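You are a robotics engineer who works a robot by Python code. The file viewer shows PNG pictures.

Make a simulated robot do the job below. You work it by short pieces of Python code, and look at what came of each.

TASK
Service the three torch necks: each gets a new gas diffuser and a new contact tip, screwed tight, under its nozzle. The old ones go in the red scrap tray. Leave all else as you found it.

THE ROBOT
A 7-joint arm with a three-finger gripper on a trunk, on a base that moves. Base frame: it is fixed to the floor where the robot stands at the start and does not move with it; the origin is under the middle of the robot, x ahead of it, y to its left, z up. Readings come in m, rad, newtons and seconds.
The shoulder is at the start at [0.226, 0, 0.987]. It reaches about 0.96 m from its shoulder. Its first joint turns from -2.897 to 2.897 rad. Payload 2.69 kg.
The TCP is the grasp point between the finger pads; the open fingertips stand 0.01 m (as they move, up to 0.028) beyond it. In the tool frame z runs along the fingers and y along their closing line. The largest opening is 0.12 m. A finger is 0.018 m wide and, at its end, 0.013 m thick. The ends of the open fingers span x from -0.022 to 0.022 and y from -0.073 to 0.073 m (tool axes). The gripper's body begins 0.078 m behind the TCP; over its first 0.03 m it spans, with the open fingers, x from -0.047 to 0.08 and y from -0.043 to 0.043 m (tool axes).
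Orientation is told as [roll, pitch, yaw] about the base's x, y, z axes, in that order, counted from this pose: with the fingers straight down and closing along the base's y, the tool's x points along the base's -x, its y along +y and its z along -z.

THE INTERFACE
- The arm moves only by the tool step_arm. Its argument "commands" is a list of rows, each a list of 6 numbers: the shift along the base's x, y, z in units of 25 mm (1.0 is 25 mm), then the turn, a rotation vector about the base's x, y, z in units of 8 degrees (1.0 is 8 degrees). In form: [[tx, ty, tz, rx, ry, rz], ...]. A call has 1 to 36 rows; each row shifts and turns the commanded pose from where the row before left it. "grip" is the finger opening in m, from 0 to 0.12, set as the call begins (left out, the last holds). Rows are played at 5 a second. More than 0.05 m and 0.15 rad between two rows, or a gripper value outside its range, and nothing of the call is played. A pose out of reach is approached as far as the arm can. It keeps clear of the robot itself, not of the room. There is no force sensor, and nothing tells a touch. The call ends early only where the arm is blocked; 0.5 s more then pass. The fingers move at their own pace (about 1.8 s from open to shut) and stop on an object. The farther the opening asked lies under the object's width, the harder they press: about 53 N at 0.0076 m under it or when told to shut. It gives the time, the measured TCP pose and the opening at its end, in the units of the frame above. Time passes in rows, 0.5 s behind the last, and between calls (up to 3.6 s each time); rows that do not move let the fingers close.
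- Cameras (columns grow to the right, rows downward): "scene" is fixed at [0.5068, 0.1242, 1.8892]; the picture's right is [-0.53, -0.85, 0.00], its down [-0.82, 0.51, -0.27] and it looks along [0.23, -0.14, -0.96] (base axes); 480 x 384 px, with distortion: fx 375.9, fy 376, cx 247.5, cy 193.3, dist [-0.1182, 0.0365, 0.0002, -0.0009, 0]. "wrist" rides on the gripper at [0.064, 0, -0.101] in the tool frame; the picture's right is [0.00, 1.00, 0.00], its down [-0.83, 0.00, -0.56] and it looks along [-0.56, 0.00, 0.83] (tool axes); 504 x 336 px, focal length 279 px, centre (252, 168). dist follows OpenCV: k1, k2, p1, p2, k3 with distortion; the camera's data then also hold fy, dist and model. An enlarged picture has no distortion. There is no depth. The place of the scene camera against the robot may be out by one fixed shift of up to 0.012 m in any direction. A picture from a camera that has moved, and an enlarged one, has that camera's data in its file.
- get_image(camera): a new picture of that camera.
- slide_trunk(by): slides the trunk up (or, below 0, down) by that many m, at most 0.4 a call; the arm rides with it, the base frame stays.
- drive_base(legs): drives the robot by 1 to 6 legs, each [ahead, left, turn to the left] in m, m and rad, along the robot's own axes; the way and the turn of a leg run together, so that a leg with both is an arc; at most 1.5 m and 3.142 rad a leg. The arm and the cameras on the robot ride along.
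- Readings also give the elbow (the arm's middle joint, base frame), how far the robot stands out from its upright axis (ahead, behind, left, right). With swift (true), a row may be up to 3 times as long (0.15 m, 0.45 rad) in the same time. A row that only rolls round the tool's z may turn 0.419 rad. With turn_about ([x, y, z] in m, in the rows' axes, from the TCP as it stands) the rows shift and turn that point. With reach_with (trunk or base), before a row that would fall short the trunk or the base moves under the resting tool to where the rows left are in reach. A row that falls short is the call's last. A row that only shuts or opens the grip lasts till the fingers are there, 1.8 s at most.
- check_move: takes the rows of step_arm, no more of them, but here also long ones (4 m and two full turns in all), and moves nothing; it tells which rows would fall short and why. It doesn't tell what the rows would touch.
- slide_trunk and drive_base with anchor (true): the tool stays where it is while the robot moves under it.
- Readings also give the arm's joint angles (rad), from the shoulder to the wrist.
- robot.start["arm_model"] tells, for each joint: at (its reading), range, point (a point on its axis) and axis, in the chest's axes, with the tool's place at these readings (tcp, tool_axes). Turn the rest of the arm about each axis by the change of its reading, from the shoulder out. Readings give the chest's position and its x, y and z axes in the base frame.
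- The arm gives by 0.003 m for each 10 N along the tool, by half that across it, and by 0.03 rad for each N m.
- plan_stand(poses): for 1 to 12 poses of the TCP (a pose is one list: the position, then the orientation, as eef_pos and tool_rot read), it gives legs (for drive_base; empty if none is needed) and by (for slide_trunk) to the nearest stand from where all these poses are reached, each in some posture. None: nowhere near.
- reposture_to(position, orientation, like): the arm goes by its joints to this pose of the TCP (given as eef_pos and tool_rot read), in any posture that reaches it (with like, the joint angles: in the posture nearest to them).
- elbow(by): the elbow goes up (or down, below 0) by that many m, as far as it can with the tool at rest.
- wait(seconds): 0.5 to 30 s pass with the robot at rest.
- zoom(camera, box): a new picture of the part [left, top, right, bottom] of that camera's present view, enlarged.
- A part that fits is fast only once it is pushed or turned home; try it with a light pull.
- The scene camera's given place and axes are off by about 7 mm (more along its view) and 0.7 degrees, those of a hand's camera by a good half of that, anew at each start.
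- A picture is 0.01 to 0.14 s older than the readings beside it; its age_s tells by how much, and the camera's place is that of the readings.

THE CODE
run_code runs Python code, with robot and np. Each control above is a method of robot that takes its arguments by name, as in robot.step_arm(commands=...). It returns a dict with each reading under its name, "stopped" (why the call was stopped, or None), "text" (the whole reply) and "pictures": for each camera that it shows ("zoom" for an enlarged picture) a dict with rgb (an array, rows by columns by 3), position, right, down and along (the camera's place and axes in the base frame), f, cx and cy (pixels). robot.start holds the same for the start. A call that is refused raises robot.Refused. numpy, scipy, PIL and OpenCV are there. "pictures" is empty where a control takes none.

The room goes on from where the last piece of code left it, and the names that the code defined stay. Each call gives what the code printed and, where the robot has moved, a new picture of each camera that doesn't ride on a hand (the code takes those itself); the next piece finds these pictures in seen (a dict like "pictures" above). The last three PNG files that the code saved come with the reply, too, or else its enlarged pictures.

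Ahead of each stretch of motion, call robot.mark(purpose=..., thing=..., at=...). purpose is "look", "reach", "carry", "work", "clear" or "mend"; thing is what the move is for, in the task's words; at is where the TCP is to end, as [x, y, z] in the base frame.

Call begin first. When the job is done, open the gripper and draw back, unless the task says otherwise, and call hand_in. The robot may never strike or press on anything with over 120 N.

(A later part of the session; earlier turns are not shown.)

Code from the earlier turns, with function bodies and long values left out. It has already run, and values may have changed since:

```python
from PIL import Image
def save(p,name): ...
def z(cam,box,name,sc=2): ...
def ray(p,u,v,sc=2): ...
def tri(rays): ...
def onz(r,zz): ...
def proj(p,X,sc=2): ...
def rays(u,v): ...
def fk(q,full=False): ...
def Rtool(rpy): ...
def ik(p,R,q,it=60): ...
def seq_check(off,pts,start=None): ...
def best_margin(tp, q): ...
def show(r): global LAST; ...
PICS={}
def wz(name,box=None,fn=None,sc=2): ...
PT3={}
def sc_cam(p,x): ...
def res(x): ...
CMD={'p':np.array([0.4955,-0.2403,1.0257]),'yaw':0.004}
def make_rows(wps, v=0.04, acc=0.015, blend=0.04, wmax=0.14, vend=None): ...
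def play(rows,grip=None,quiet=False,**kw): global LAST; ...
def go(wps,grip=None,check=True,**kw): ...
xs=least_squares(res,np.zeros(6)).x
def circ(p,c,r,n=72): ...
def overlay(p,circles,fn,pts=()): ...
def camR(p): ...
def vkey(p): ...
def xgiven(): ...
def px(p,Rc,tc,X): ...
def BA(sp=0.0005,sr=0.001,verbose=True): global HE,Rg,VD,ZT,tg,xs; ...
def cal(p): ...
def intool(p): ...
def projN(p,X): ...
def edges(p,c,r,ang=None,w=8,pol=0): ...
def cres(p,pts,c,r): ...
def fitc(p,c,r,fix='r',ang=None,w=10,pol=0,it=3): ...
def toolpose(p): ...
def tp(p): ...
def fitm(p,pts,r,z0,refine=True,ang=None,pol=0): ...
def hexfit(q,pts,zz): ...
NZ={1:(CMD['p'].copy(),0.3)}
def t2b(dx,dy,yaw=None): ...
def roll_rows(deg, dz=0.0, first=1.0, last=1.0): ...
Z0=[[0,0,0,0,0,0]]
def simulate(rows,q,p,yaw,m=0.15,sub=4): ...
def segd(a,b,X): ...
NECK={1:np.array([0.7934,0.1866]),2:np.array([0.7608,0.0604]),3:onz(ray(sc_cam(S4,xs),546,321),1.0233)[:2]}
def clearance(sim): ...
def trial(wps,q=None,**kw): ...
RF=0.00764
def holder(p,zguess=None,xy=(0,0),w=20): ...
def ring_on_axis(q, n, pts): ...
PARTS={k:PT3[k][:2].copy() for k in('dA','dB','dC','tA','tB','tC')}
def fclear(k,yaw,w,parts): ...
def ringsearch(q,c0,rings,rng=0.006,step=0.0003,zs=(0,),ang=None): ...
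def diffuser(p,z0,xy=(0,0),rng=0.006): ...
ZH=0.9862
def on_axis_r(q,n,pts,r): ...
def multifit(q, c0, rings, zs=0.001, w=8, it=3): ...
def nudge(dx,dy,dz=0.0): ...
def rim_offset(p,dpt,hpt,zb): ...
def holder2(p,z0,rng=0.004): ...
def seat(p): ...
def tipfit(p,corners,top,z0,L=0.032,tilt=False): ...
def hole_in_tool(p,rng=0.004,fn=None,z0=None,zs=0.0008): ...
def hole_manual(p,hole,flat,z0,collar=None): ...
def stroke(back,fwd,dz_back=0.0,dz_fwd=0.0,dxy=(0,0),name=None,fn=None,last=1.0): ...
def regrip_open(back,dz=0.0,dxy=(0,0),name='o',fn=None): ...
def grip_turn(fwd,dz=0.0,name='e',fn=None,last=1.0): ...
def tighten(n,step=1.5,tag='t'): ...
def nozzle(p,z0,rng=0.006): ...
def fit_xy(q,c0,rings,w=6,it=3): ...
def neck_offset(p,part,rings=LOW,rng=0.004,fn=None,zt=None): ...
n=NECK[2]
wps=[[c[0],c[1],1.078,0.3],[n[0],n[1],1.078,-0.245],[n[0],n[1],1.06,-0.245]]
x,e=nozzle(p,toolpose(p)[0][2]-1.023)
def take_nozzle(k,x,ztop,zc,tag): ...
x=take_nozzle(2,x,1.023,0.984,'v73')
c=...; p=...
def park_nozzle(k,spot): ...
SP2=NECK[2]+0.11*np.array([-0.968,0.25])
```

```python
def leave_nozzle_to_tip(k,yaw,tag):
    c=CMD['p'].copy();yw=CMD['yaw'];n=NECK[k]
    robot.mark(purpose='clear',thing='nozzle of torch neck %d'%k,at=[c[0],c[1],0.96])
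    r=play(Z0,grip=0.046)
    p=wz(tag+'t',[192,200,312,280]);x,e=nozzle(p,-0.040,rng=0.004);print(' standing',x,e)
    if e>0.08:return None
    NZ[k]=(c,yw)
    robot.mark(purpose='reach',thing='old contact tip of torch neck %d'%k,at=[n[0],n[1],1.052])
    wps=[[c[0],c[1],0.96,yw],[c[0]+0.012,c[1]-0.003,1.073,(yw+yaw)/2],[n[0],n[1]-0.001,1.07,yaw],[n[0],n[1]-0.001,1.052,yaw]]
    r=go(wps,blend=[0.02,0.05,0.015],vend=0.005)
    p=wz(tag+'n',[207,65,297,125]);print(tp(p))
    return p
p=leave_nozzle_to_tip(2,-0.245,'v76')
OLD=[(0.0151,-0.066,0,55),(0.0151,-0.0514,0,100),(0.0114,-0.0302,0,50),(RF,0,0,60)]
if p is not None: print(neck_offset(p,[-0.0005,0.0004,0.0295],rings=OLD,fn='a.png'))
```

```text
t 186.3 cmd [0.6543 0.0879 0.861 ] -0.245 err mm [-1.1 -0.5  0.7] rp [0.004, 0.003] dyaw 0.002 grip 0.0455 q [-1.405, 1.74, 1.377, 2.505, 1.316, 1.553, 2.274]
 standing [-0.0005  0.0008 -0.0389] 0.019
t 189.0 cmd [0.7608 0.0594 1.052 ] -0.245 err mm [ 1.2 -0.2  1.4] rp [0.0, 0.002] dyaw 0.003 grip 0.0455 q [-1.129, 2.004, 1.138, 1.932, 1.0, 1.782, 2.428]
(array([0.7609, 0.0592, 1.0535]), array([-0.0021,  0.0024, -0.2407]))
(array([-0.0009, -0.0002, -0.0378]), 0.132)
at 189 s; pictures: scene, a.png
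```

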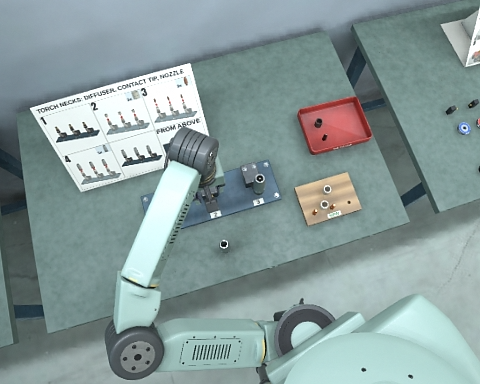

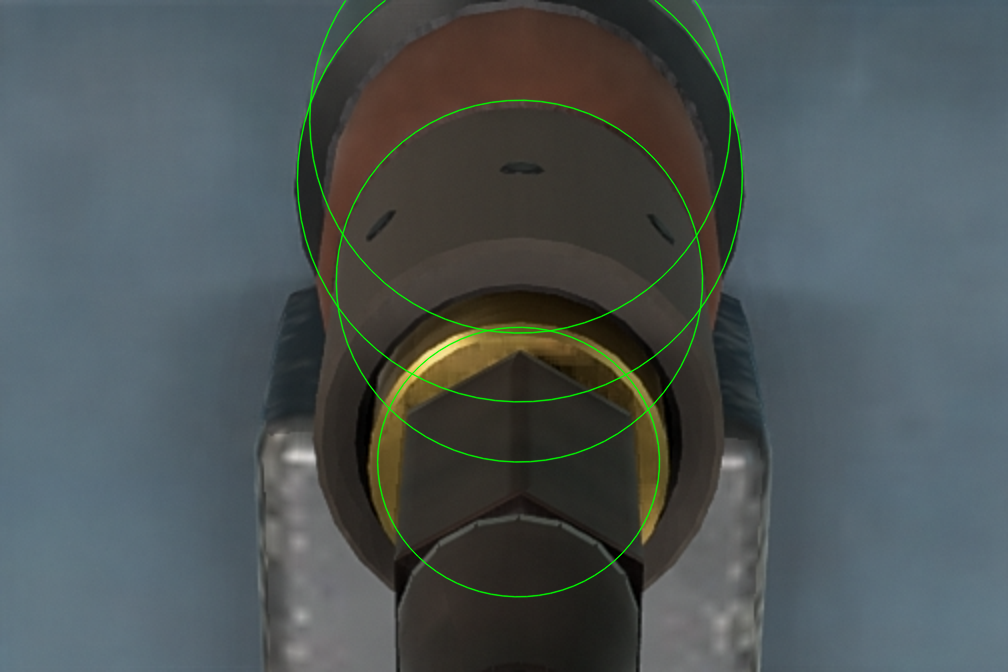

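```python
print(hexfit(intool(PICS['v76n']),[(406,415),(520,351),(632,415)],1.0535-0.9862))
def grip_old_tip(k,dxy,tag,z=1.0152):
    yw=CMD['yaw'];xy=CMD['p'][:2]+dxy
    robot.mark(purpose='reach',thing='old contact tip of torch neck %d'%k,at=[xy[0],xy[1],z])
    r=go([[xy[0],xy[1],1.04,yw],[xy[0],xy[1],z,yw]],grip=0.026,v=0.012,acc=0.006,vend=0.003)
    p=wz(tag,[207,80,297,140]);print(tp(p))
    off,e=neck_offset(p,[-0.0005,0.0004,0.0295],rings=OLD[1:],fn='a.png');print(off,e)
    return off
off=grip_old_tip(2,np.array([-0.0005,-0.0002]),'v77')
if np.hypot(*off[:2])<0.003:
    robot.mark(purpose='work',thing='old contact tip of torch neck 2',at=list(CMD['p']))
    r=play([[off[0]*0.7/0.025,off[1]*0.7/0.025,0,0,0,0]]+Z0*2,grip=0.0)
    rows=[[0,0,0.04,0,0,0.75],[0,0,0,0,0,1.25]]+[[0,0,0,0,0,2.87]]*12+[[0,0,0,0,0,1.06]]
    print(sum(x_[5] for x_ in rows)*8,robot.check_move(commands=rows)['text'])
    r=play(rows)
    p=wz('v78',[207,94,297,154],'b.png');print(tp(p))
```

```text
(array([-0.0004,  0.0001]), np.float64(0.007016677296015984), np.float64(1.0444216821206007), np.float64(0.0009))
t 190.5 cmd [0.7603 0.0592 1.0152] -0.245 err mm [-0.9  0.9 -0.2] rp [0.0, 0.002] dyaw 0.003 grip 0.0255 q [-1.136, 1.955, 1.187, 2.004, 1.054, 1.73, 2.403]
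(array([0.7604, 0.0586, 1.0151]), array([ 0.0004,  0.0024, -0.2425]))
[0.0005 0.0001 0.0006] 0.049
t 191.8 cmd [0.7606 0.0593 1.0152] -0.245 err mm [-0.6  0.5  0.7] rp [-0.002, 0.001] dyaw 0.001 grip 0.0112 q [-1.136, 1.957, 1.185, 2.004, 1.054, 1.73, 2.405]
300.0 every row is in reach
t 195.2 cmd [0.7606 0.0593 1.0162] 4.991 err mm [-1.2  0.5  0.5] rp [-0.005, 0.001] dyaw 0.002 grip 0.0112 q [-1.175, 2.046, 1.23, 2.004, 0.995, 1.653, -2.782]
(array([0.7597, 0.0597, 1.018 ]), array([-0.0015,  0.002 , -1.2917]))
at 195 s; pictures: scene, a.png, b.png
```

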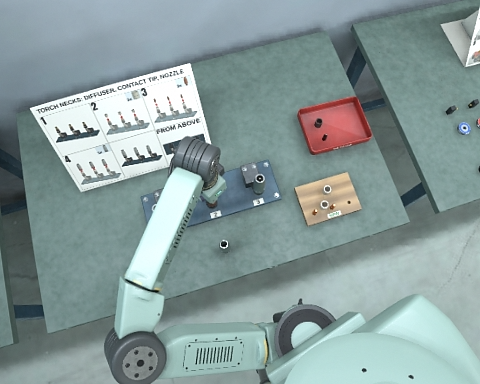

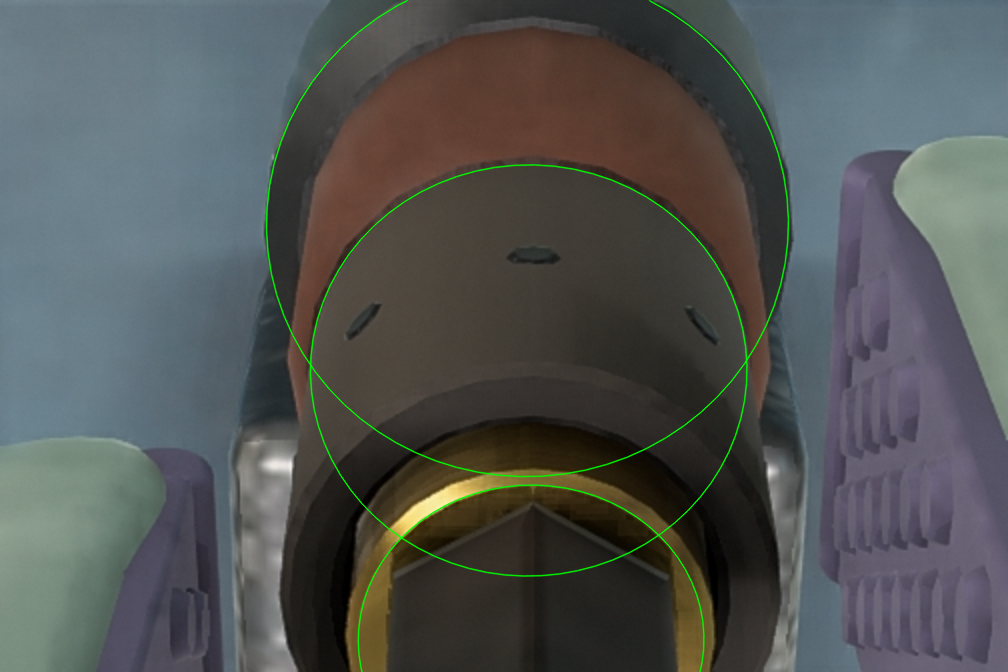

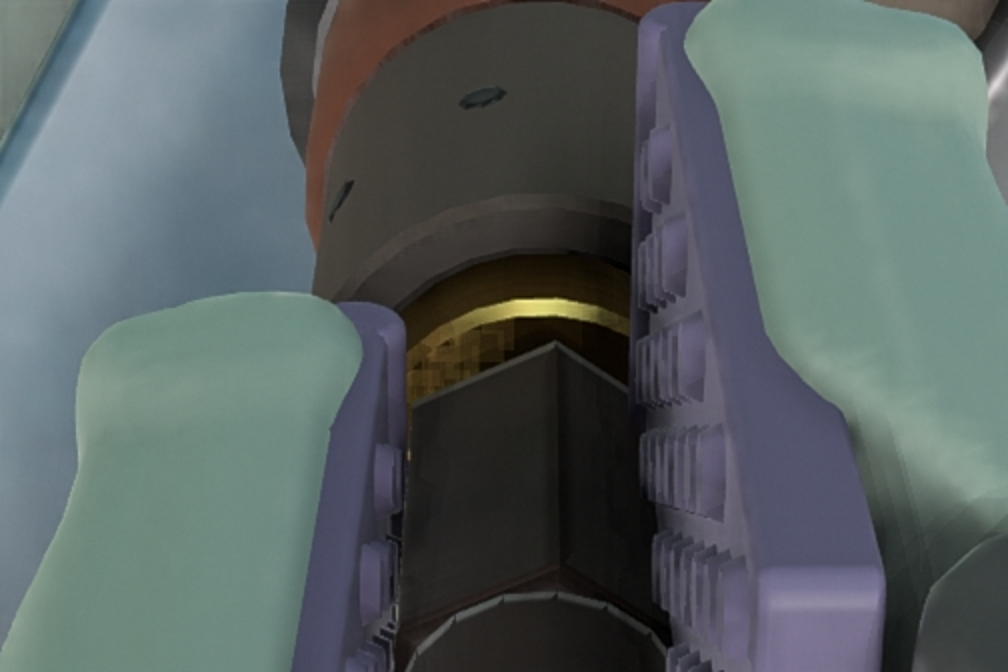

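```python
def unscrew(n,tag,deg=306,pull_last=0.0045):
    ims=[]
    for i in range(n):
        r=play(Z0+roll_rows(-deg,dz=0.0),grip=0.024,quiet=True)
        if r['stopped']:return
        r=play(Z0*2,grip=0.0,quiet=True)
        r=play(roll_rows(deg,dz=pull_last if i==n-1 else 0.00105))
        p=wz('%s_%d'%(tag,i),[207,94,297,154]);ims.append(p['rgb'])
        if r['stopped']:break
    while len(ims)%2:ims.append(ims[-1]*0)
    Image.fromarray(np.vstack([np.hstack(ims[i:i+2]) for i in range(0,len(ims),2)])).save('a.png')
unscrew(4,'v79')
```

```text
t 204.0 cmd [0.7606 0.0593 1.0172] 4.991 err mm [-1.7  0.4  1.4] rp [-0.005, 0.003] dyaw 0.007 grip 0.011 q [-1.173, 2.051, 1.232, 2.0, 0.991, 1.651, -2.786]
t 212.7 cmd [0.7606 0.0593 1.0183] 4.991 err mm [-2.2  0.8  2.2] rp [-0.006, -0.002] dyaw 0.004 grip 0.0099 q [-1.176, 2.049, 1.229, 2.002, 0.99, 1.651, -2.782]
t 221.5 cmd [0.7606 0.0593 1.0193] 4.991 err mm [-2.4  0.7 -0.3] rp [-0.006, 0.003] dyaw 0.004 grip 0.009 q [-1.175, 2.049, 1.23, 2.0, 0.991, 1.653, -2.78]
t 230.1 cmd [0.7606 0.0593 1.0238] 4.991 err mm [-0.6 -0.2  1. ] rp [-0.003, -0.002] dyaw 0.005 grip 0.0117 q [-1.164, 2.033, 1.211, 1.988, 0.998, 1.677, -2.791]
at 230 s; pictures: scene, a.png
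```

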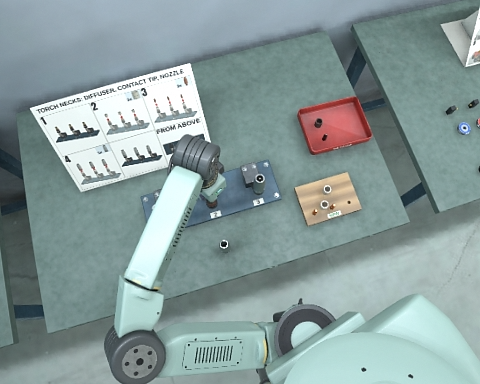

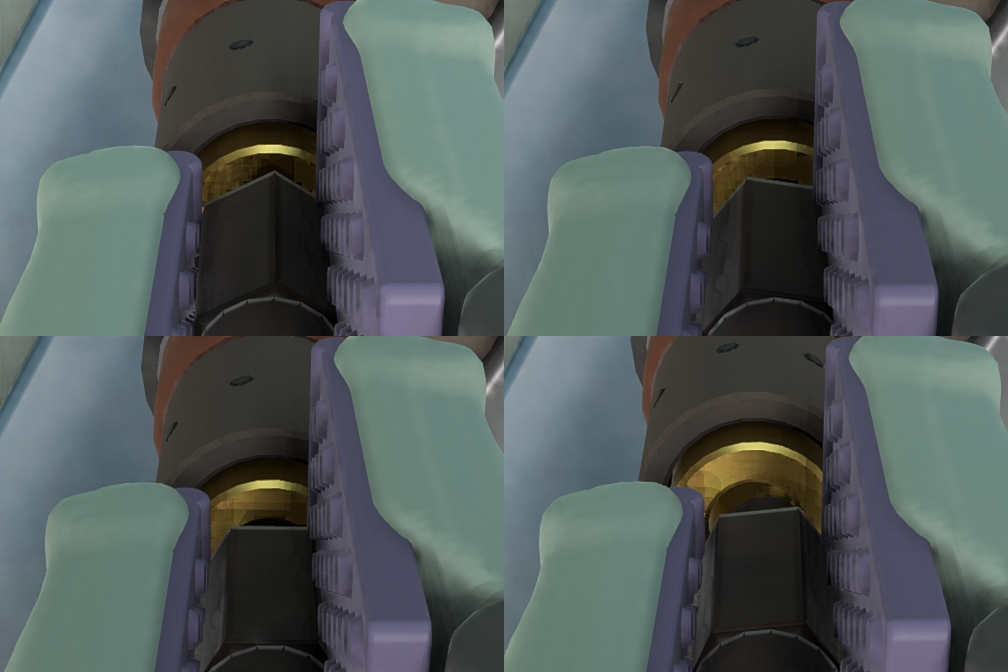

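```python
c=CMD['p']
for tx,ty,yw in [(0.775,-0.385,4.4),(0.808,-0.335,4.4),(0.808,-0.335,4.55)]:
    trial([[c[0],c[1],1.078,4.991],[0.78,-0.16,1.078,yw],[tx,ty,0.98,yw],[tx,ty,0.875,yw]],blend=[0.025,0.06,0.04])
S8=z('scene',[285,85,385,165],'a.png')
```

```text
17 [ 0.13  1.79  1.63  1.39  1.34  1.56 -2.76] elbow [ 0.717 -0.028  1.108] clear (np.float64(0.087), 3, 3, array([ 0.775, -0.385,  0.875]))
16 [-0.    1.79  1.61  1.44  1.35  1.56 -2.69] elbow [0.724 0.017 1.106] clear (np.float64(0.092), 3, 3, array([ 0.808, -0.335,  0.875]))
16 [-0.    1.79  1.61  1.44  1.35  1.56 -2.84] elbow [0.724 0.017 1.107] clear (np.float64(0.093), 3, 3, array([ 0.808, -0.335,  0.875]))
at 230 s; pictures: a.png
```

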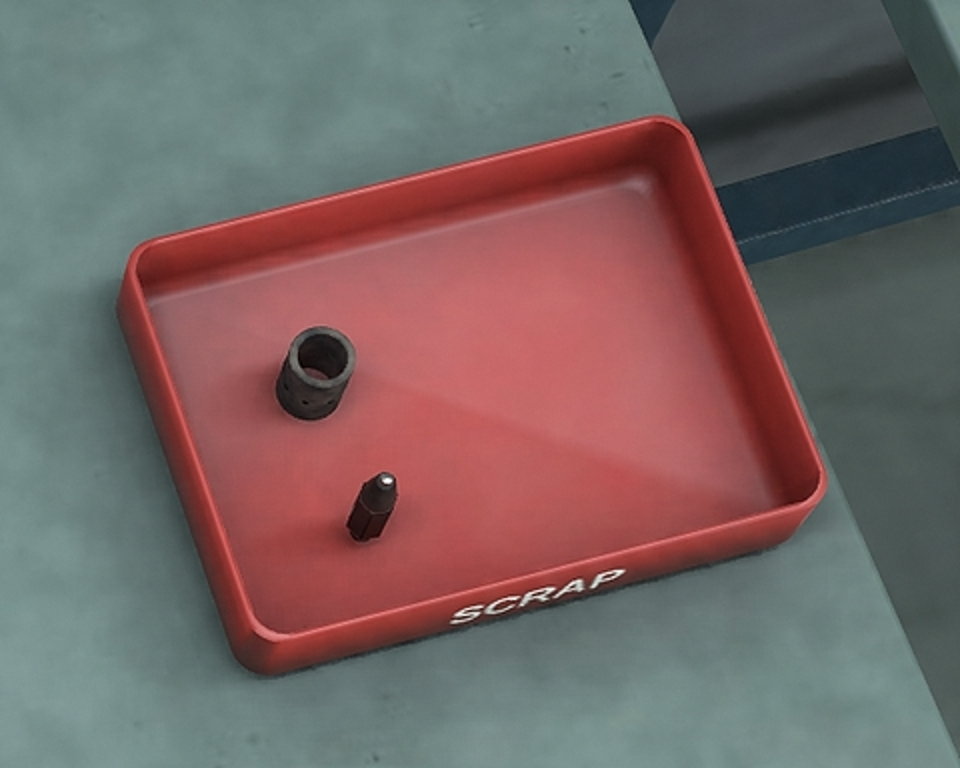

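```python
def to_scrap(thing,tx,ty,yw,zd,open_to):
    c=CMD['p'].copy()
    robot.mark(purpose='carry',thing=thing,at=[tx,ty,zd])
    wps=[[c[0],c[1],1.078,CMD['yaw']],[(c[0]+tx)/2,min(-0.16,c[1]-0.08),1.078,yw],[tx,ty,0.98,yw],[tx,ty,zd,yw]]
    trial(wps,blend=[0.025,0.06,0.04])
    r=go(wps,blend=[0.025,0.06,0.04],vend=0.008);print(r['elbow'])
    if r['stopped']:return r
    robot.mark(purpose='clear',thing=thing,at=[tx,ty,zd])
    r=play(Z0,grip=open_to,quiet=True);wz('scrap',None,'b.png');return r
def to_old_diffuser(k,tag,bias=(-0.0015,-0.0015)):
    c=CMD['p'].copy();n=NECK[k]+bias;yw=CMD['yaw']
    robot.mark(purpose='reach',thing='old gas diffuser of torch neck %d'%k,at=[n[0],n[1],1.022])
    wps=[[c[0],c[1],0.98,yw],[(c[0]+n[0])/2,-0.17,1.072,yw],[n[0],n[1],1.072,yw],[n[0],n[1],1.022,yw]]
    r=go(wps,blend=[0.04,0.06,0.03],vend=0.005)
    p=wz(tag,[192,100,312,180],'a.png');print(tp(p))
    x,e=holder2(p,toolpose(p)[0][2]-ZH,rng=0.006);print(x,e);return x
r=to_scrap('old contact tip of torch neck 2',0.775,-0.385,4.4,0.874,0.038)
if not r['stopped']: x=to_old_diffuser(2,'v80')
```

```text
17 [ 0.13  1.79  1.63  1.39  1.34  1.55 -2.76] elbow [ 0.717 -0.028  1.108] clear (np.float64(0.086), 3, 3, array([ 0.775, -0.385,  0.874]))
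t 234.1 cmd [ 0.775 -0.385  0.874] 4.4 err mm [-0.2 -0.9 -1.5] rp [-0.004, 0.0] dyaw 0.001 grip 0.0117 q [0.133, 1.824, 1.674, 1.388, 1.3, 1.52, -2.754]
[0.7125, -0.0296, 1.1169]
t 239.1 cmd [0.7593 0.0589 1.022 ] 4.4 err mm [0.6 1.6 1.5] rp [-0.004, 0.0] dyaw 0.001 grip 0.038 q [-1.101, 1.89, 1.136, 1.99, 1.087, 1.813, -2.274]
(array([0.7617, 0.0602, 1.0246]), array([-0.0018,  0.0026, -1.8815]))
[-0.0021 -0.0008  0.0375] 0.03
at 239 s; pictures: scene, b.png, a.png
```

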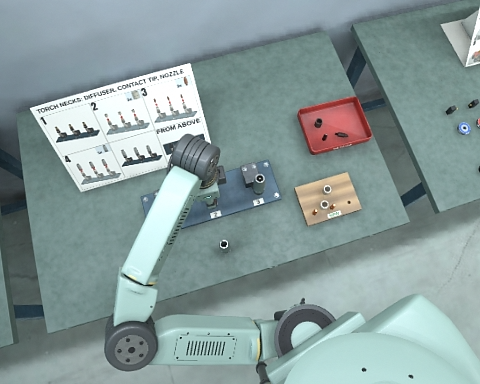

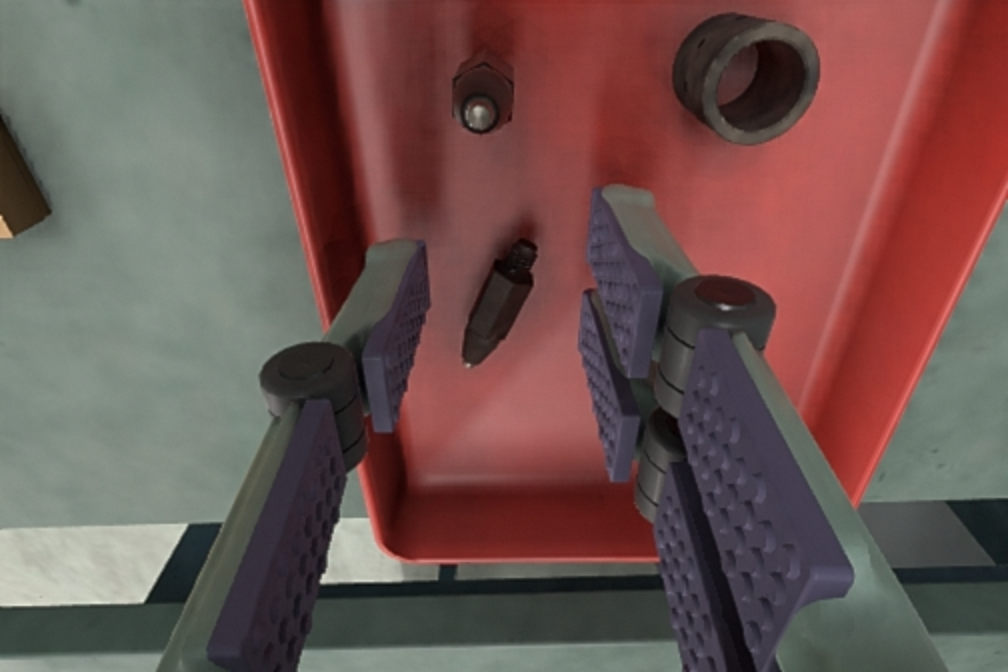

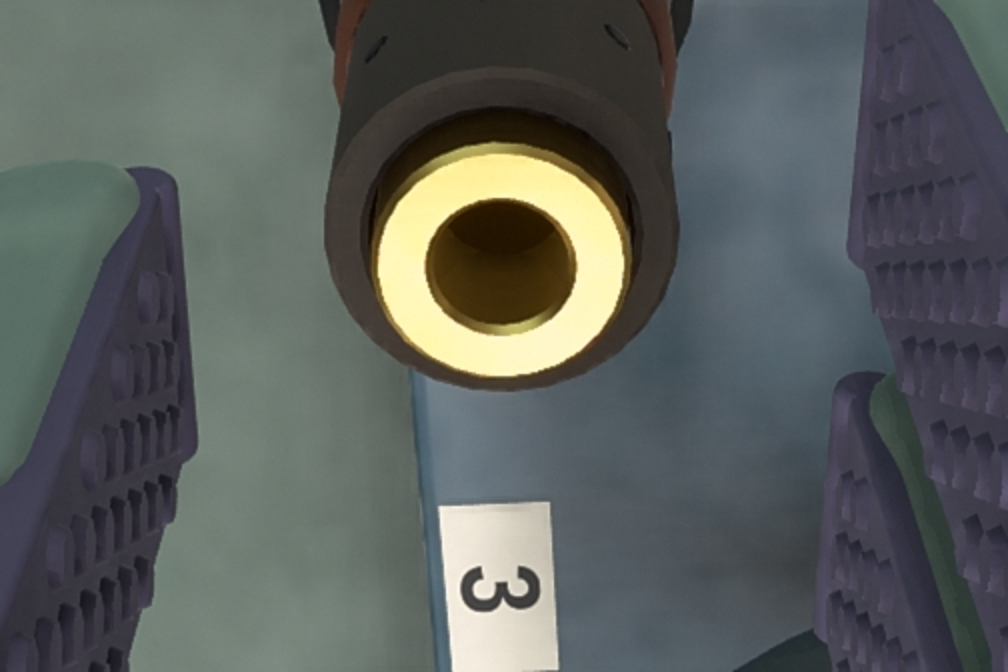

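```python
def take_old_diffuser(k,x,tag):
    yw=CMD['yaw'];xy=CMD['p'][:2]+t2b(x[0]*0.65,(x[1]-0.0004)*0.65);zc=CMD['p'][2]-(x[2]-0.0038)
    robot.mark(purpose='reach',thing='old gas diffuser of torch neck %d'%k,at=[xy[0],xy[1],zc])
    r=go([[xy[0],xy[1],1.012,yw],[xy[0],xy[1],zc,yw]],v=0.012,acc=0.006,vend=0.004)
    p=wz(tag+'a',[192,110,312,190]);x,e=holder2(p,toolpose(p)[0][2]-ZH,rng=0.004);print(x,e)
    if e>0.1 or np.hypot(*x[:2])>0.003:return False
    robot.mark(purpose='work',thing='old gas diffuser of torch neck %d'%k,at=[xy[0],xy[1],1.028])
    d=t2b(x[0]*0.7,(x[1]-0.0004)*0.7)/0.025
    r=play([[d[0],d[1],0,0,0,0]]+Z0*2,grip=0.017)
    r=play([[0,0,a,0,0,0] for a in (0.15,0.3,0.45,0.45,0.25)])
    p=wz(tag+'b',[192,90,312,170],'a.png')
    return 0.0195<r['grip_width']<0.0235 and abs(r['eef_pos'][2]-CMD['p'][2])<0.004
ok=take_old_diffuser(2,x,'v81');print(ok)
if ok: r=to_scrap('old gas diffuser of torch neck 2',0.822,-0.396,4.4,0.874,0.036)
```

```text
t 240.4 cmd [0.7581 0.0579 0.9883] 4.4 err mm [-1.3 -1.4  0.2] rp [-0.004, 0.0] dyaw 0.001 grip 0.038 q [-1.11, 1.854, 1.19, 2.058, 1.134, 1.759, -2.299]
[0.0021 0.0014 0.0022] 0.024
t 241.6 cmd [0.7592 0.0591 0.9883] 4.4 err mm [-1.4 -0.6  1.1] rp [-0.002, 0.0] dyaw 0.001 grip 0.0214 q [-1.112, 1.854, 1.192, 2.054, 1.136, 1.759, -2.295]
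t 243.0 cmd [0.7592 0.0591 1.0283] 4.4 err mm [-0.6  0.2  1.2] rp [-0.002, 0.0] dyaw 0.001 grip 0.0214 q [-1.105, 1.906, 1.133, 1.983, 1.073, 1.81, -2.271]
True
18 [ 0.2   1.77  1.64  1.17  1.36  1.58 -2.62] elbow [ 0.712 -0.052  1.098] clear (np.float64(0.077), 3, 3, array([ 0.822, -0.396,  0.874]))
t 247.0 cmd [ 0.822 -0.396  0.874] 4.4 err mm [-0.2  1.6 -0.5] rp [-0.004, 0.0] dyaw 0.001 grip 0.0214 q [0.199, 1.796, 1.684, 1.173, 1.318, 1.557, -2.613]
[0.7076, -0.0511, 1.1058]
at 248 s; pictures: scene, a.png, b.png
```

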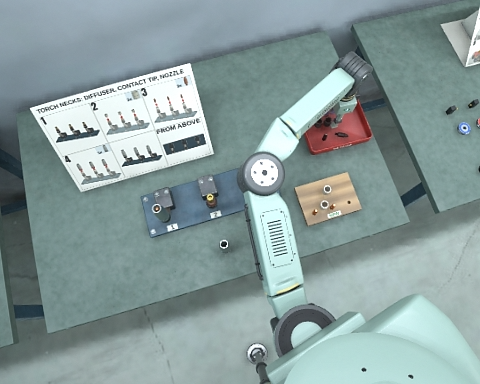

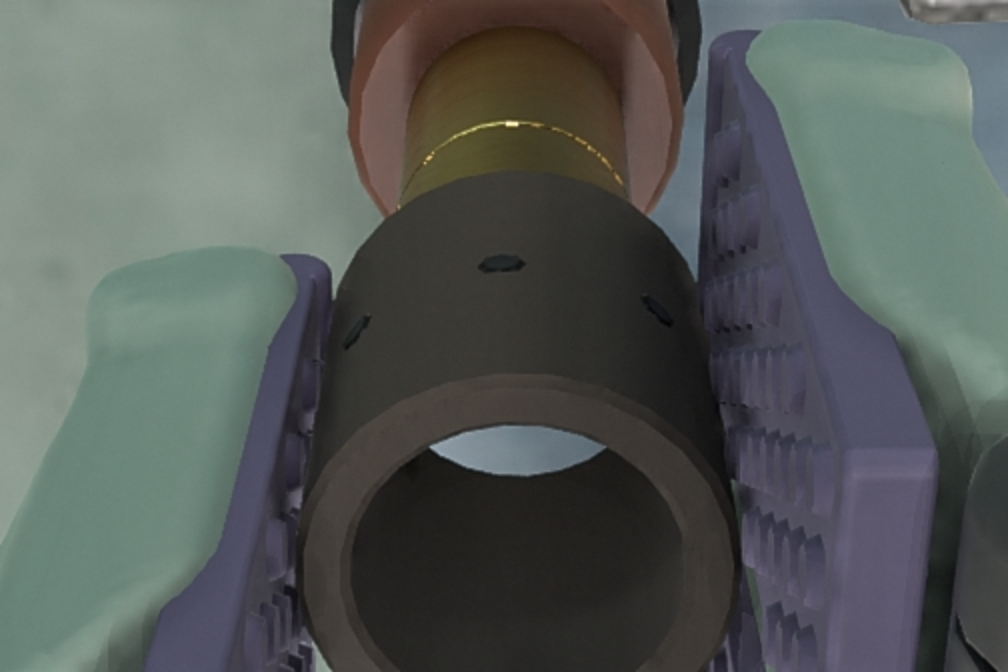

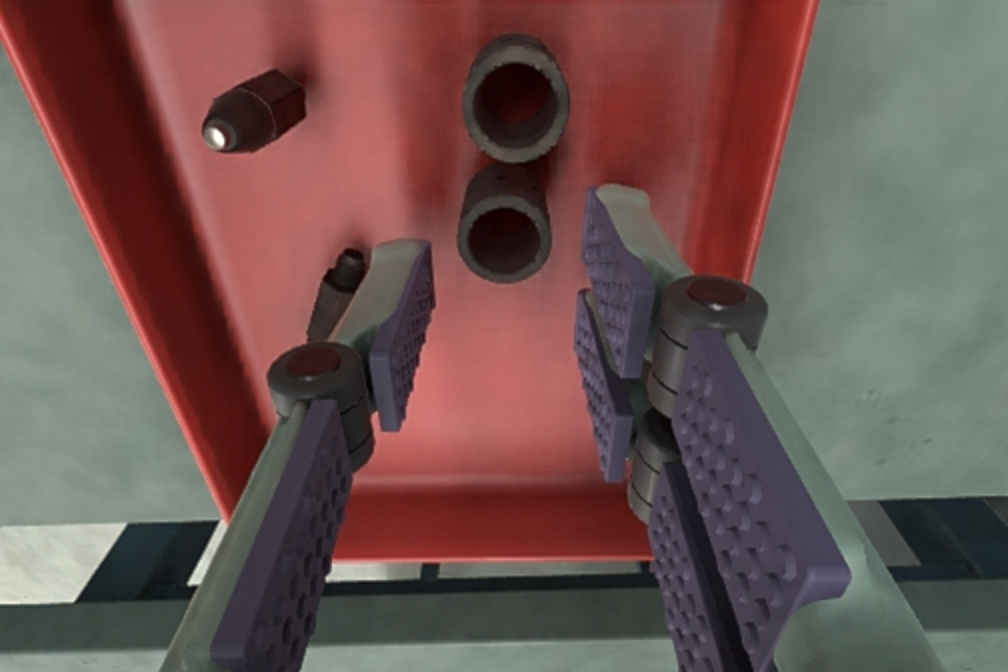

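```python
S9=z('scene',[285,160,375,232],'a.png');qs=sc_cam(S9,xs)
for k in('dB','dC'):
    c=ringsearch(qs,np.r_[PARTS[k],0.86],[(0.0112,0,-1),(0.0084,0,1)],rng=0.006,step=0.0004);print(k,c,PARTS[k])
parts={k:PARTS[k] for k in('dB','dC','tB','tC')}
print('dB',[(round(y,2),fclear('dB',y,0.036,parts)[0]) for y in np.arange(2.4,4.1,0.15)])
parts.pop('dB')
for k in('tB','tC'):print(k,[(round(y,2),fclear(k,y,0.022,parts)) for y in -0.245+np.arange(-1,6)*np.pi/3],[(round(y,2),fclear(k,y,0.022,parts)) for y in 0.279+np.arange(-1,5)*np.pi/3])
dB=PT3['dB'];c=CMD['p']
wps=[[c[0],c[1],0.945,4.4],[dB[0],dB[1],0.945,3.1],[dB[0],dB[1],0.90,3.1]]
sim=trial(wps,blend=[0.035,0.03]);print([np.round(s_[1][3],3).tolist() for s_ in sim])
```

```text
dB [ 0.6408 -0.2499  0.86  ] [ 0.6404 -0.2499]
dC [ 0.6071 -0.2165  0.86  ] [ 0.6063 -0.2165]
dB [(np.float64(2.4), 15), (np.float64(2.55), 17), (np.float64(2.7), 20), (np.float64(2.85), 22), (np.float64(3.0), 18), (np.float64(3.15), 13), (np.float64(3.3), 8), (np.float64(3.45), 4), (np.float64(3.6), 1), (np.float64(3.75), 1), (np.float64(3.9), 1), (np.float64(4.05), 1)]
tB [(np.float64(-1.29), (-11, 'dC')), (np.float64(-0.24), (-11, 'dC')), (np.float64(0.8), (-8, 'dC')), (np.float64(1.85), (-5, 'dC')), (np.float64(2.9), (-10, 'dC')), (np.float64(3.94), (-3, 'dC')), (np.float64(4.99), (-11, 'dC'))] [(np.float64(-0.77), (-11, 'dC')), (np.float64(0.28), (-11, 'dC')), (np.float64(1.33), (3, 'dC')), (np.float64(2.37), (-11, 'dC')), (np.float64(3.42), (0, 'dC')), (np.float64(4.47), (-10, 'dC'))]
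tC [(np.float64(-1.29), (5, 'dC')), (np.float64(-0.24), (-8, 'dC')), (np.float64(0.8), (2, 'dC')), (np.float64(1.85), (-1, 'dC')), (np.float64(2.9), (-8, 'dC')), (np.float64(3.94), (-11, 'dC')), (np.float64(4.99), (5, 'dC'))] [(np.float64(-0.77), (4, 'dC')), (np.float64(0.28), (-7, 'dC')), (np.float64(1.33), (6, 'dC')), (np.float64(2.37), (-9, 'dC')), (np.float64(3.42), (-7, 'dC')), (np.float64(4.47), (-2, 'dC'))]
14 [-0.24  1.8   1.4   2.11  1.29  1.59 -1.84] elbow [0.719 0.103 1.117] clear (np.float64(0.092), 3, 3, array([ 0.822, -0.396,  0.888]))
[[0.709, -0.053, 1.113], [0.705, -0.055, 1.126], [0.704, -0.041, 1.14], [0.708, -0.02, 1.145], [0.711, -0.001, 1.147], [0.712, 0.016, 1.148], [0.714, 0.033, 1.148], [0.714, 0.048, 1.148], [0.714, 0.062, 1.147], [0.714, 0.075, 1.145], [0.714, 0.087, 1.142], [0.715, 0.099, 1.136], [0.718, 0.102, 1.123], [0.719, 0.103, 1.117]]
at 248 s; pictures: a.png
```

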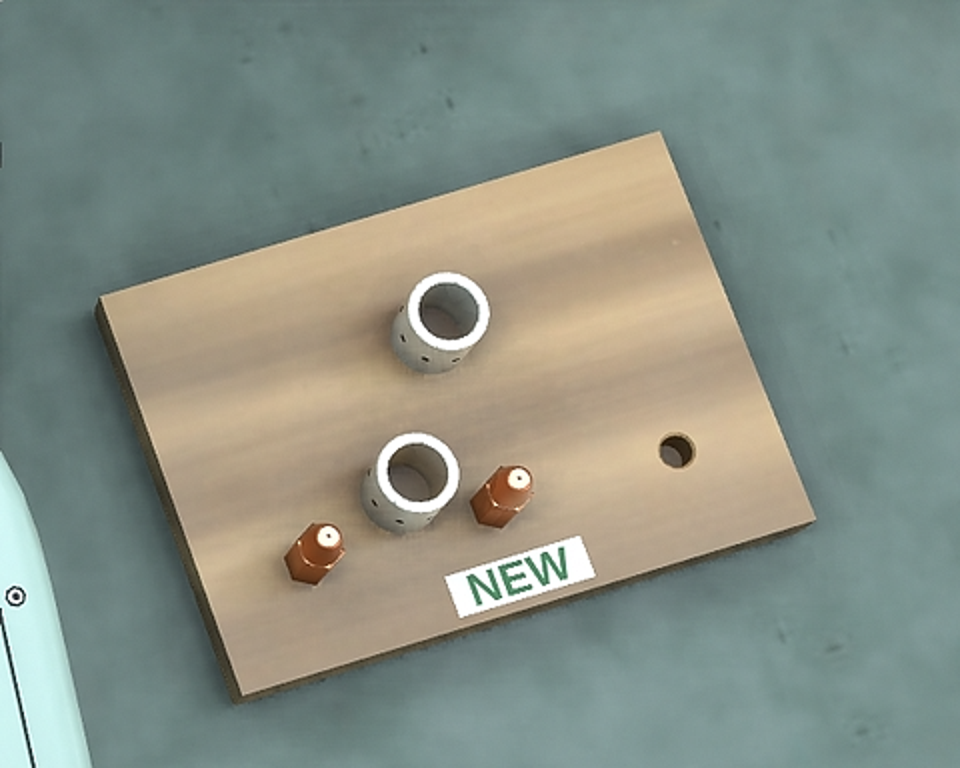

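```python
def fclear(k,yaw,w,parts,th=0.015):
    o=parts[k];out={}
    ex=np.array([-np.cos(yaw),-np.sin(yaw)]);ey=np.array([-np.sin(yaw),np.cos(yaw)]);ym=0.0105 if k[0]=='d' else 0.005
    for j,pp in parts.items():
        if j==k:continue
        x,y=(pp-o)@ex,(pp-o)@ey;rr=0.0114 if j[0]=='d' else 0.007
        out[j]=round(1000*min(np.hypot(max(abs(x)-hx,0),max(y0-y,y-y1,0))-rr for hx,y0,y1 in((0.009,-w/2-th,-ym),(0.022,ym,w/2+th))),1)
    return out
PARTS['dC']=np.array([0.6066,-0.2165])
parts={k:PARTS[k] for k in('dB','dC','tB','tC')}
for y in list(np.arange(3.7,4.5,0.1))+list(np.arange(0.7,1.5,0.1)):print(round(y,2),fclear('dC',y,0.031,parts))
c=CMD['p'];dC=PARTS['dC']
for yw in (4.0,4.1):
    wps=[[c[0],c[1],0.945,4.4],[dC[0],dC[1],0.945,yw],[dC[0],dC[1],0.90,yw],[dC[0],dC[1],0.868,yw]]
    sim=trial(wps,blend=[0.035,0.03,0.01]);print(robot.check_move(commands=make_rows(wps))['text'])
```

```text
3.7 {'dB': np.float64(4.4), 'tB': np.float64(-4.3), 'tC': np.float64(-0.2)}
3.8 {'dB': np.float64(5.2), 'tB': np.float64(-2.0), 'tC': np.float64(2.6)}
3.9 {'dB': np.float64(5.6), 'tB': np.float64(0.5), 'tC': np.float64(5.3)}
4.0 {'dB': np.float64(5.5), 'tB': np.float64(2.9), 'tC': np.float64(7.7)}
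4.1 {'dB': np.float64(5.0), 'tB': np.float64(5.3), 'tC': np.float64(9.9)}
4.2 {'dB': np.float64(4.0), 'tB': np.float64(7.7), 'tC': np.float64(11.9)}
4.3 {'dB': np.float64(2.5), 'tB': np.float64(9.4), 'tC': np.float64(13.5)}
4.4 {'dB': np.float64(0.5), 'tB': np.float64(8.2), 'tC': np.float64(14.9)}
0.7 {'dB': np.float64(5.4), 'tB': np.float64(9.1), 'tC': np.float64(-7.0)}
0.8 {'dB': np.float64(5.6), 'tB': np.float64(6.8), 'tC': np.float64(-6.7)}
0.9 {'dB': np.float64(5.4), 'tB': np.float64(4.3), 'tC': np.float64(-4.3)}
1.0 {'dB': np.float64(4.6), 'tB': np.float64(1.9), 'tC': np.float64(-2.2)}
1.1 {'dB': np.float64(4.4), 'tB': np.float64(-0.5), 'tC': np.float64(-0.4)}
1.2 {'dB': np.float64(5.0), 'tB': np.float64(-2.9), 'tC': np.float64(1.2)}
1.3 {'dB': np.float64(6.5), 'tB': np.float64(-5.1), 'tC': np.float64(2.4)}
1.4 {'dB': np.float64(8.7), 'tB': np.float64(-6.4), 'tC': np.float64(3.7)}
12 [-0.33  1.87  1.48  2.29  1.28  1.44 -2.81] elbow [0.707 0.129 1.141] clear (np.float64(0.093), 3, 3, array([ 0.822, -0.396,  0.889]))
every row is in reach
12 [-0.33  1.98  1.53  2.29  1.23  1.33 -2.87] elbow [0.694 0.127 1.177] clear (np.float64(0.093), 3, 3, array([ 0.822, -0.396,  0.889]))
every row is in reach
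at 248 s; pictures: scene
```

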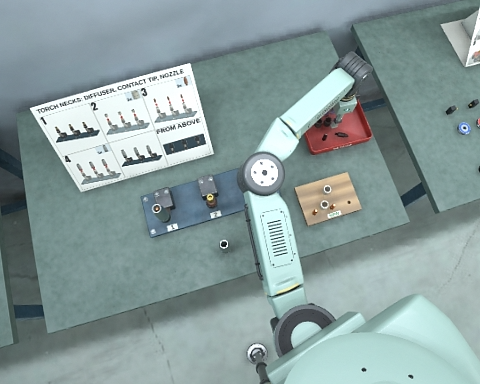

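```python
def to_new_diffuser(pos,yw,tag,w=0.031):
    c=CMD['p'].copy()
    robot.mark(purpose='reach',thing='new gas diffuser',at=[pos[0],pos[1],0.90])
    wps=[[c[0],c[1],0.945,CMD['yaw']],[pos[0],pos[1],0.945,yw],[pos[0],pos[1],0.901,yw]]
    r=go(wps,blend=[0.035,0.03],vend=0.004);print(r['elbow'])
    p=wz(tag,[192,80,312,160],'a.png');print(tp(p));wz(tag+'w',None,'b.png')
    a,b=diffuser(p,(toolpose(p)[0][2]+r['eef_pos'][2])/2-0.86);print(a,b);return a[0]
x=to_new_diffuser(dC,4.1,'v82')
```

```text
t 250.6 cmd [ 0.6066 -0.2165  0.901 ] 4.1 err mm [-1.3 -1.   0.2] rp [-0.001, 0.003] dyaw 0.003 grip 0.0356 q [-0.337, 1.925, 1.407, 2.26, 1.196, 1.471, -2.89]
[0.7009, 0.1304, 1.1598]
(array([ 0.6051, -0.2177,  0.9006]), array([ 0.0004,  0.0047, -2.1799]))
(array([0.0003, 0.0003, 0.0409]), np.float64(0.008766185913853423), 0.063) (array([0.0004, 0.0002, 0.0409]), np.float64(0.010914307964375316), 0.063)
at 251 s; pictures: scene, a.png, b.png
```

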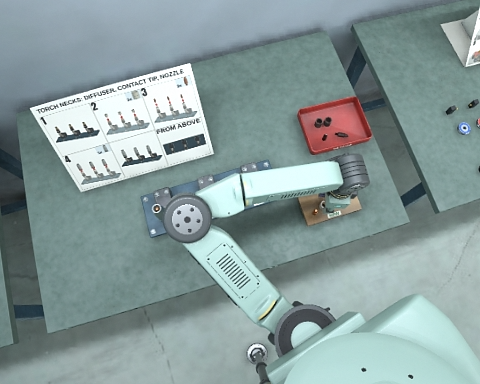

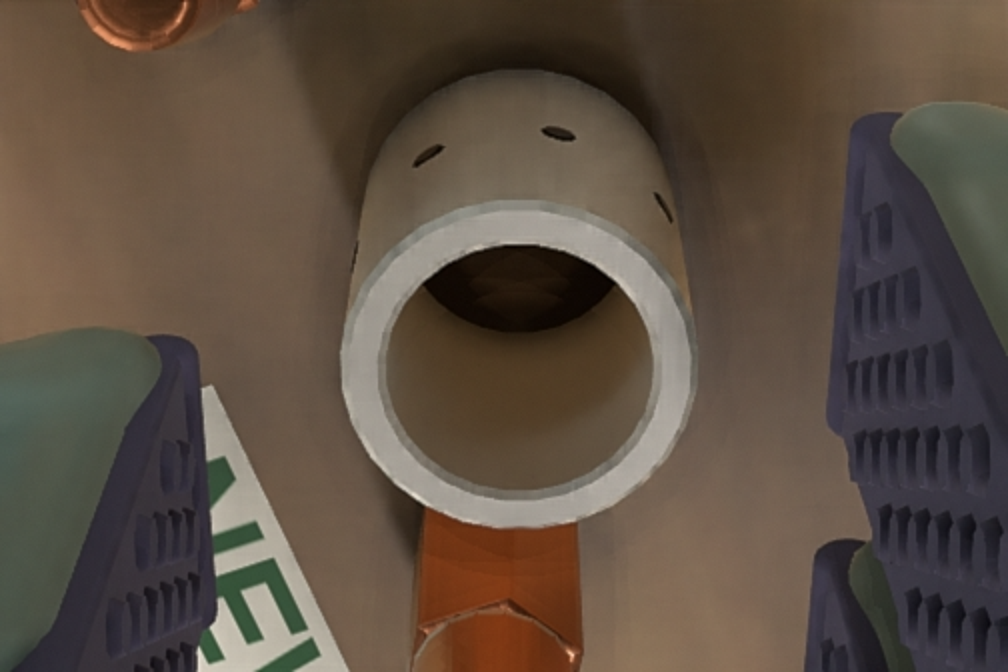

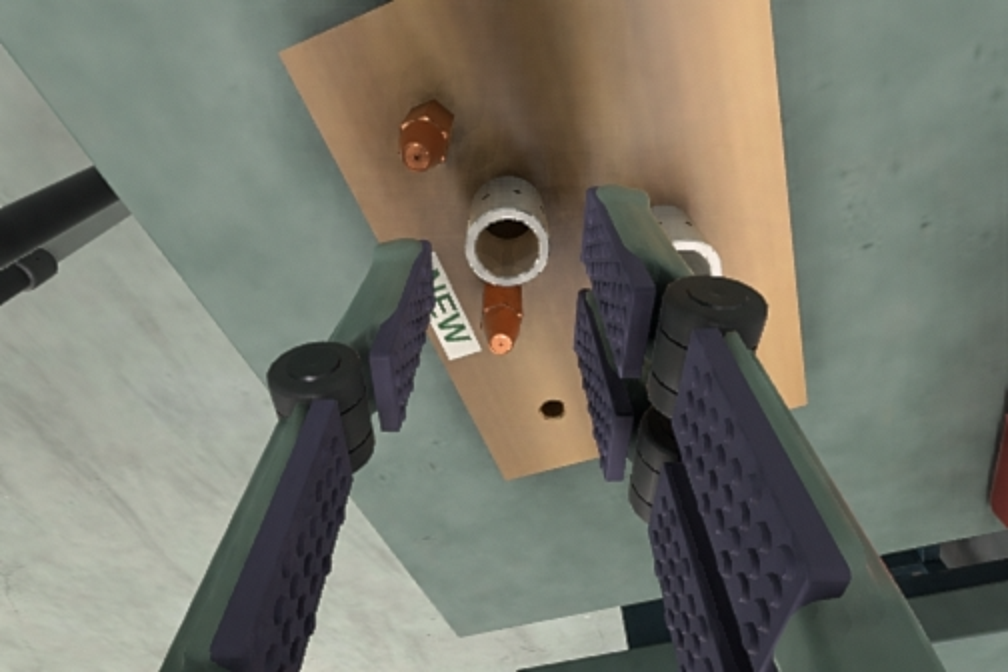

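```python
def take_new_diffuser(x,tag,w=0.031):
    yw=CMD['yaw'];xy=CMD['p'][:2]+t2b((x[0]+0.0003)*0.6,(x[1]-0.0002)*0.6);zc=CMD['p'][2]-(x[2]-0.0072)
    robot.mark(purpose='reach',thing='new gas diffuser',at=[xy[0],xy[1],zc])
    r=go([[xy[0],xy[1],0.89,yw],[xy[0],xy[1],zc,yw]],grip=w,v=0.012,acc=0.005,vend=0.003)
    p=wz(tag+'a',[192,110,312,190]);z0=(toolpose(p)[0][2]+r['eef_pos'][2])/2-0.86;a,b=diffuser(p,z0,rng=0.004);print(a)
    if np.hypot(*a[0][:2])>0.003 or a[2]>0.1:return None
    d=t2b((a[0][0]+0.0004)*0.7,(a[0][1]-0.0002)*0.7)/0.025
    r=play([[d[0],d[1],0,0,0,0]]+Z0*2,grip=0.017)
    p=wz(tag+'b',[192,110,312,190],'b.png');a,b=diffuser(p,z0,rng=0.003);print(a,b)
    c2=fitc(intool(p),a[0],0.00883,'r',w=4,pol=1);print(c2)
    return a[0]
def carry_diffuser(k,D,tag,bias=(-0.001,-0.001),yw=None):
    c=CMD['p'].copy();n=NECK[k]+bias;y0=CMD['yaw'];yw=y0 if yw is None else yw
    robot.mark(purpose='carry',thing='new gas diffuser',at=[n[0],n[1],1.029])
    wps=[[c[0],c[1],0.95,y0],[0.66,-0.16,1.076,(y0+yw)/2],[n[0],n[1],1.076,yw],[n[0],n[1],1.029,yw]]
    trial(wps,blend=[0.04,0.06,0.03])
    r=go(wps,blend=[0.04,0.06,0.03],vend=0.003)
    p=wz(tag,[207,62,297,122]);print(tp(p))
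    off,e=neck_offset(p,[D[0],D[1],D[2]+0.026],fn='a.png');print(off,e);return off
D=take_new_diffuser(x,'v83')
if D is not None: off=carry_diffuser(2,D,'v84')
```

```text
t 252.0 cmd [ 0.6069 -0.2162  0.8673] 4.1 err mm [-0.4 -0.9 -1.1] rp [-0.001, 0.003] dyaw 0.003 grip 0.0303 q [-0.326, 1.897, 1.492, 2.286, 1.272, 1.419, -2.906]
(array([-0.0008, -0.0005,  0.0066]), np.float64(0.008779876496716549), 0.054)
t 253.4 cmd [ 0.6063 -0.2162  0.8673] 4.1 err mm [ 0.3 -0.2  2.1] rp [-0.001, 0.003] dyaw 0.003 grip 0.021 q [-0.33, 1.899, 1.491, 2.286, 1.271, 1.419, -2.906]
(array([-0.0001,  0.0005,  0.0066]), np.float64(0.008672176415571158), 0.053) (array([0.0001, 0.0004, 0.0066]), np.float64(0.01080843759999551), 0.061)
(array([-0.0013,  0.0006,  0.0084]), 0.00883, 0.055)
15 [-1.1   1.91  1.13  1.98  1.07  1.81 -1.97] elbow [0.55  0.336 1.163] clear (np.float64(0.142), 3, 4, array([ 0.606, -0.216,  0.881]))
t 256.8 cmd [0.7598 0.0594 1.029 ] 4.1 err mm [-0.2  0.2  0.3] rp [-0.001, 0.003] dyaw 0.003 grip 0.021 q [-1.112, 1.916, 1.138, 1.99, 1.072, 1.798, -1.969]
(array([0.7597, 0.0592, 1.0289]), array([ 0.0005,  0.0041, -2.1793]))
[-0.0011 -0.0006 -0.0103] 0.06
at 257 s; pictures: scene, b.png, a.png
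```

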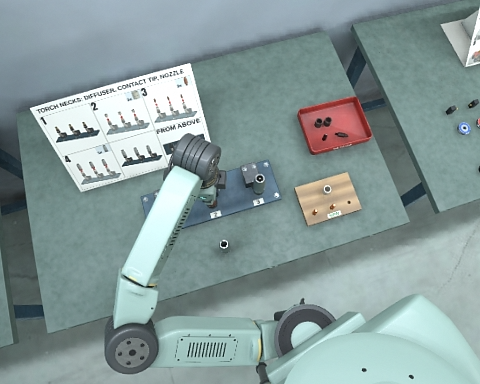

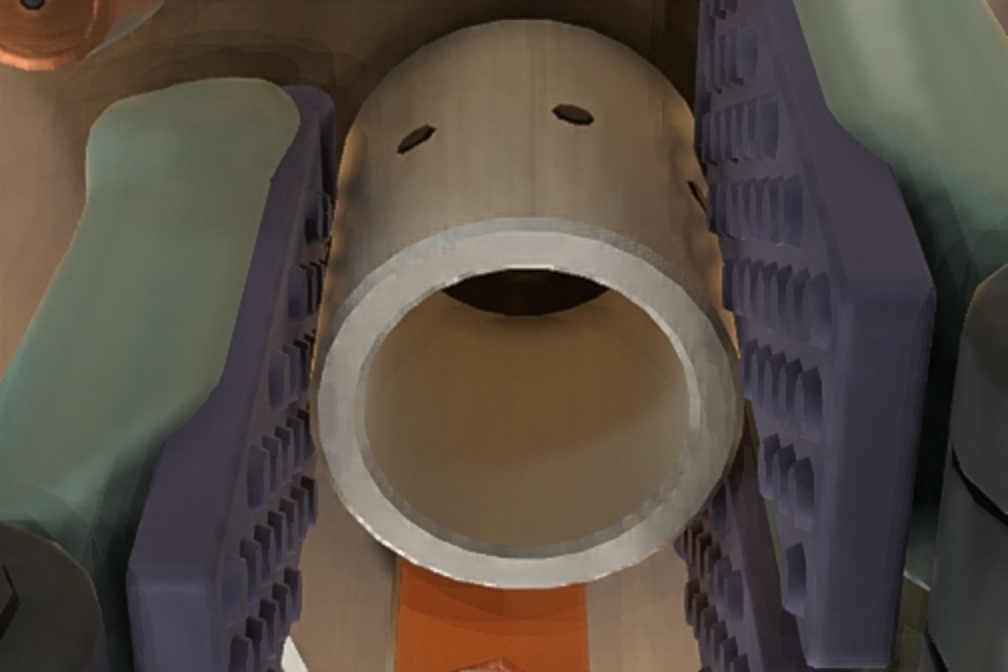

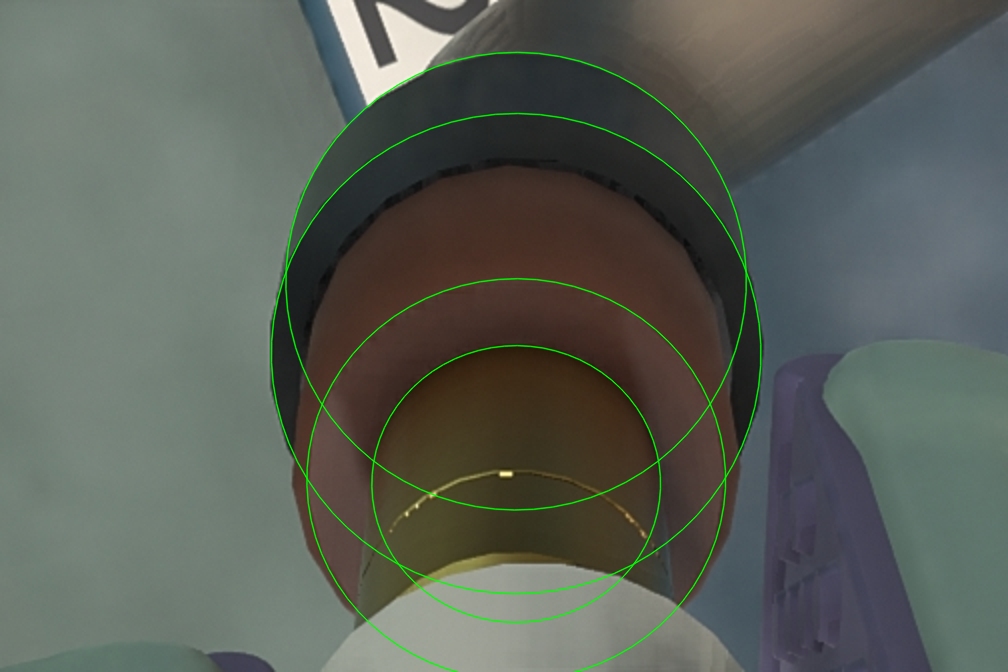

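```python
D=np.array([-0.0010,0.0006,0.0082])
r=play([[-0.015,0.002,-0.13,0,0,0],[-0.01,0,-0.1,0,0,0],[0,0,-0.05,0,0,0]])
p=wz('v85m',[207,68,297,128]);print(tp(p))
off,e=neck_offset(p,[D[0],D[1],D[2]+0.026]);print(off,e)
p=wz('v85n',[207,100,297,160],'a.png')
```

```text
t 257.6 cmd [0.7592 0.0595 1.022 ] 4.1 err mm [0.7 1.2 0. ] rp [-0.001, 0.003] dyaw 0.003 grip 0.021 q [-1.115, 1.908, 1.147, 2.004, 1.08, 1.787, -1.972]
(array([0.759, 0.06 , 1.023]), array([ 0.0012,  0.0042, -2.1806]))
[ 0.0003 -0.     -0.0021] 0.058
at 258 s; pictures: scene, a.png
```

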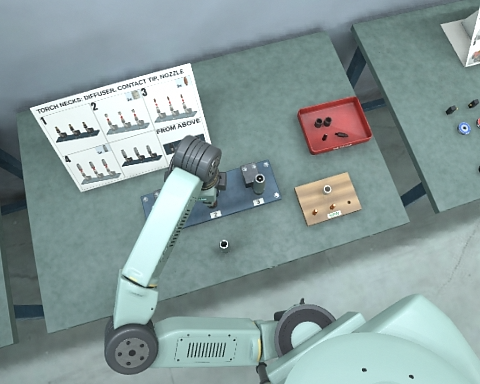

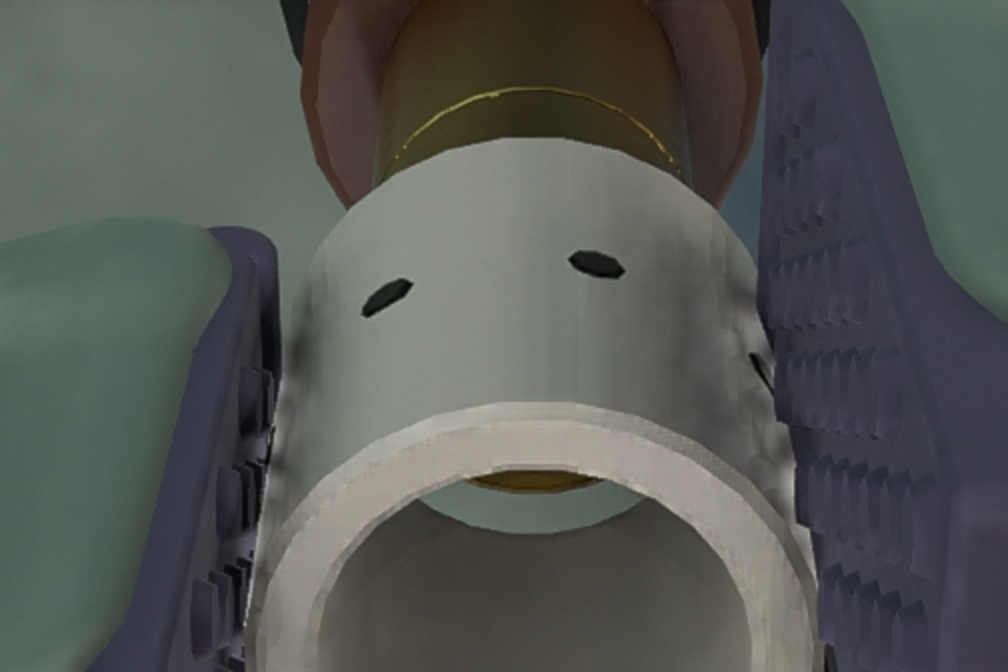

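```python
robot.mark(purpose='work',thing='new gas diffuser',at=[CMD['p'][0],CMD['p'][1],0.988])
r=play([[0.004,0,-0.07,0,0,0],[0,0,-0.07,0,0,-0.5],[0,0,-0.05,0,0,-0.6]])
p=wz('v86n',[207,100,297,160],'a.png');print(tp(p))
```

```text
t 258.6 cmd [0.7593 0.0595 1.0172] 3.946 err mm [-0.7  2.2  0.4] rp [0.0, 0.002] dyaw -0.001 grip 0.021 q [-1.107, 1.876, 1.141, 2.011, 1.103, 1.805, -1.827]
(array([0.7596, 0.0619, 1.0173]), array([ 0.0016,  0.0028, -2.3372]))
at 259 s; pictures: scene, a.png
```

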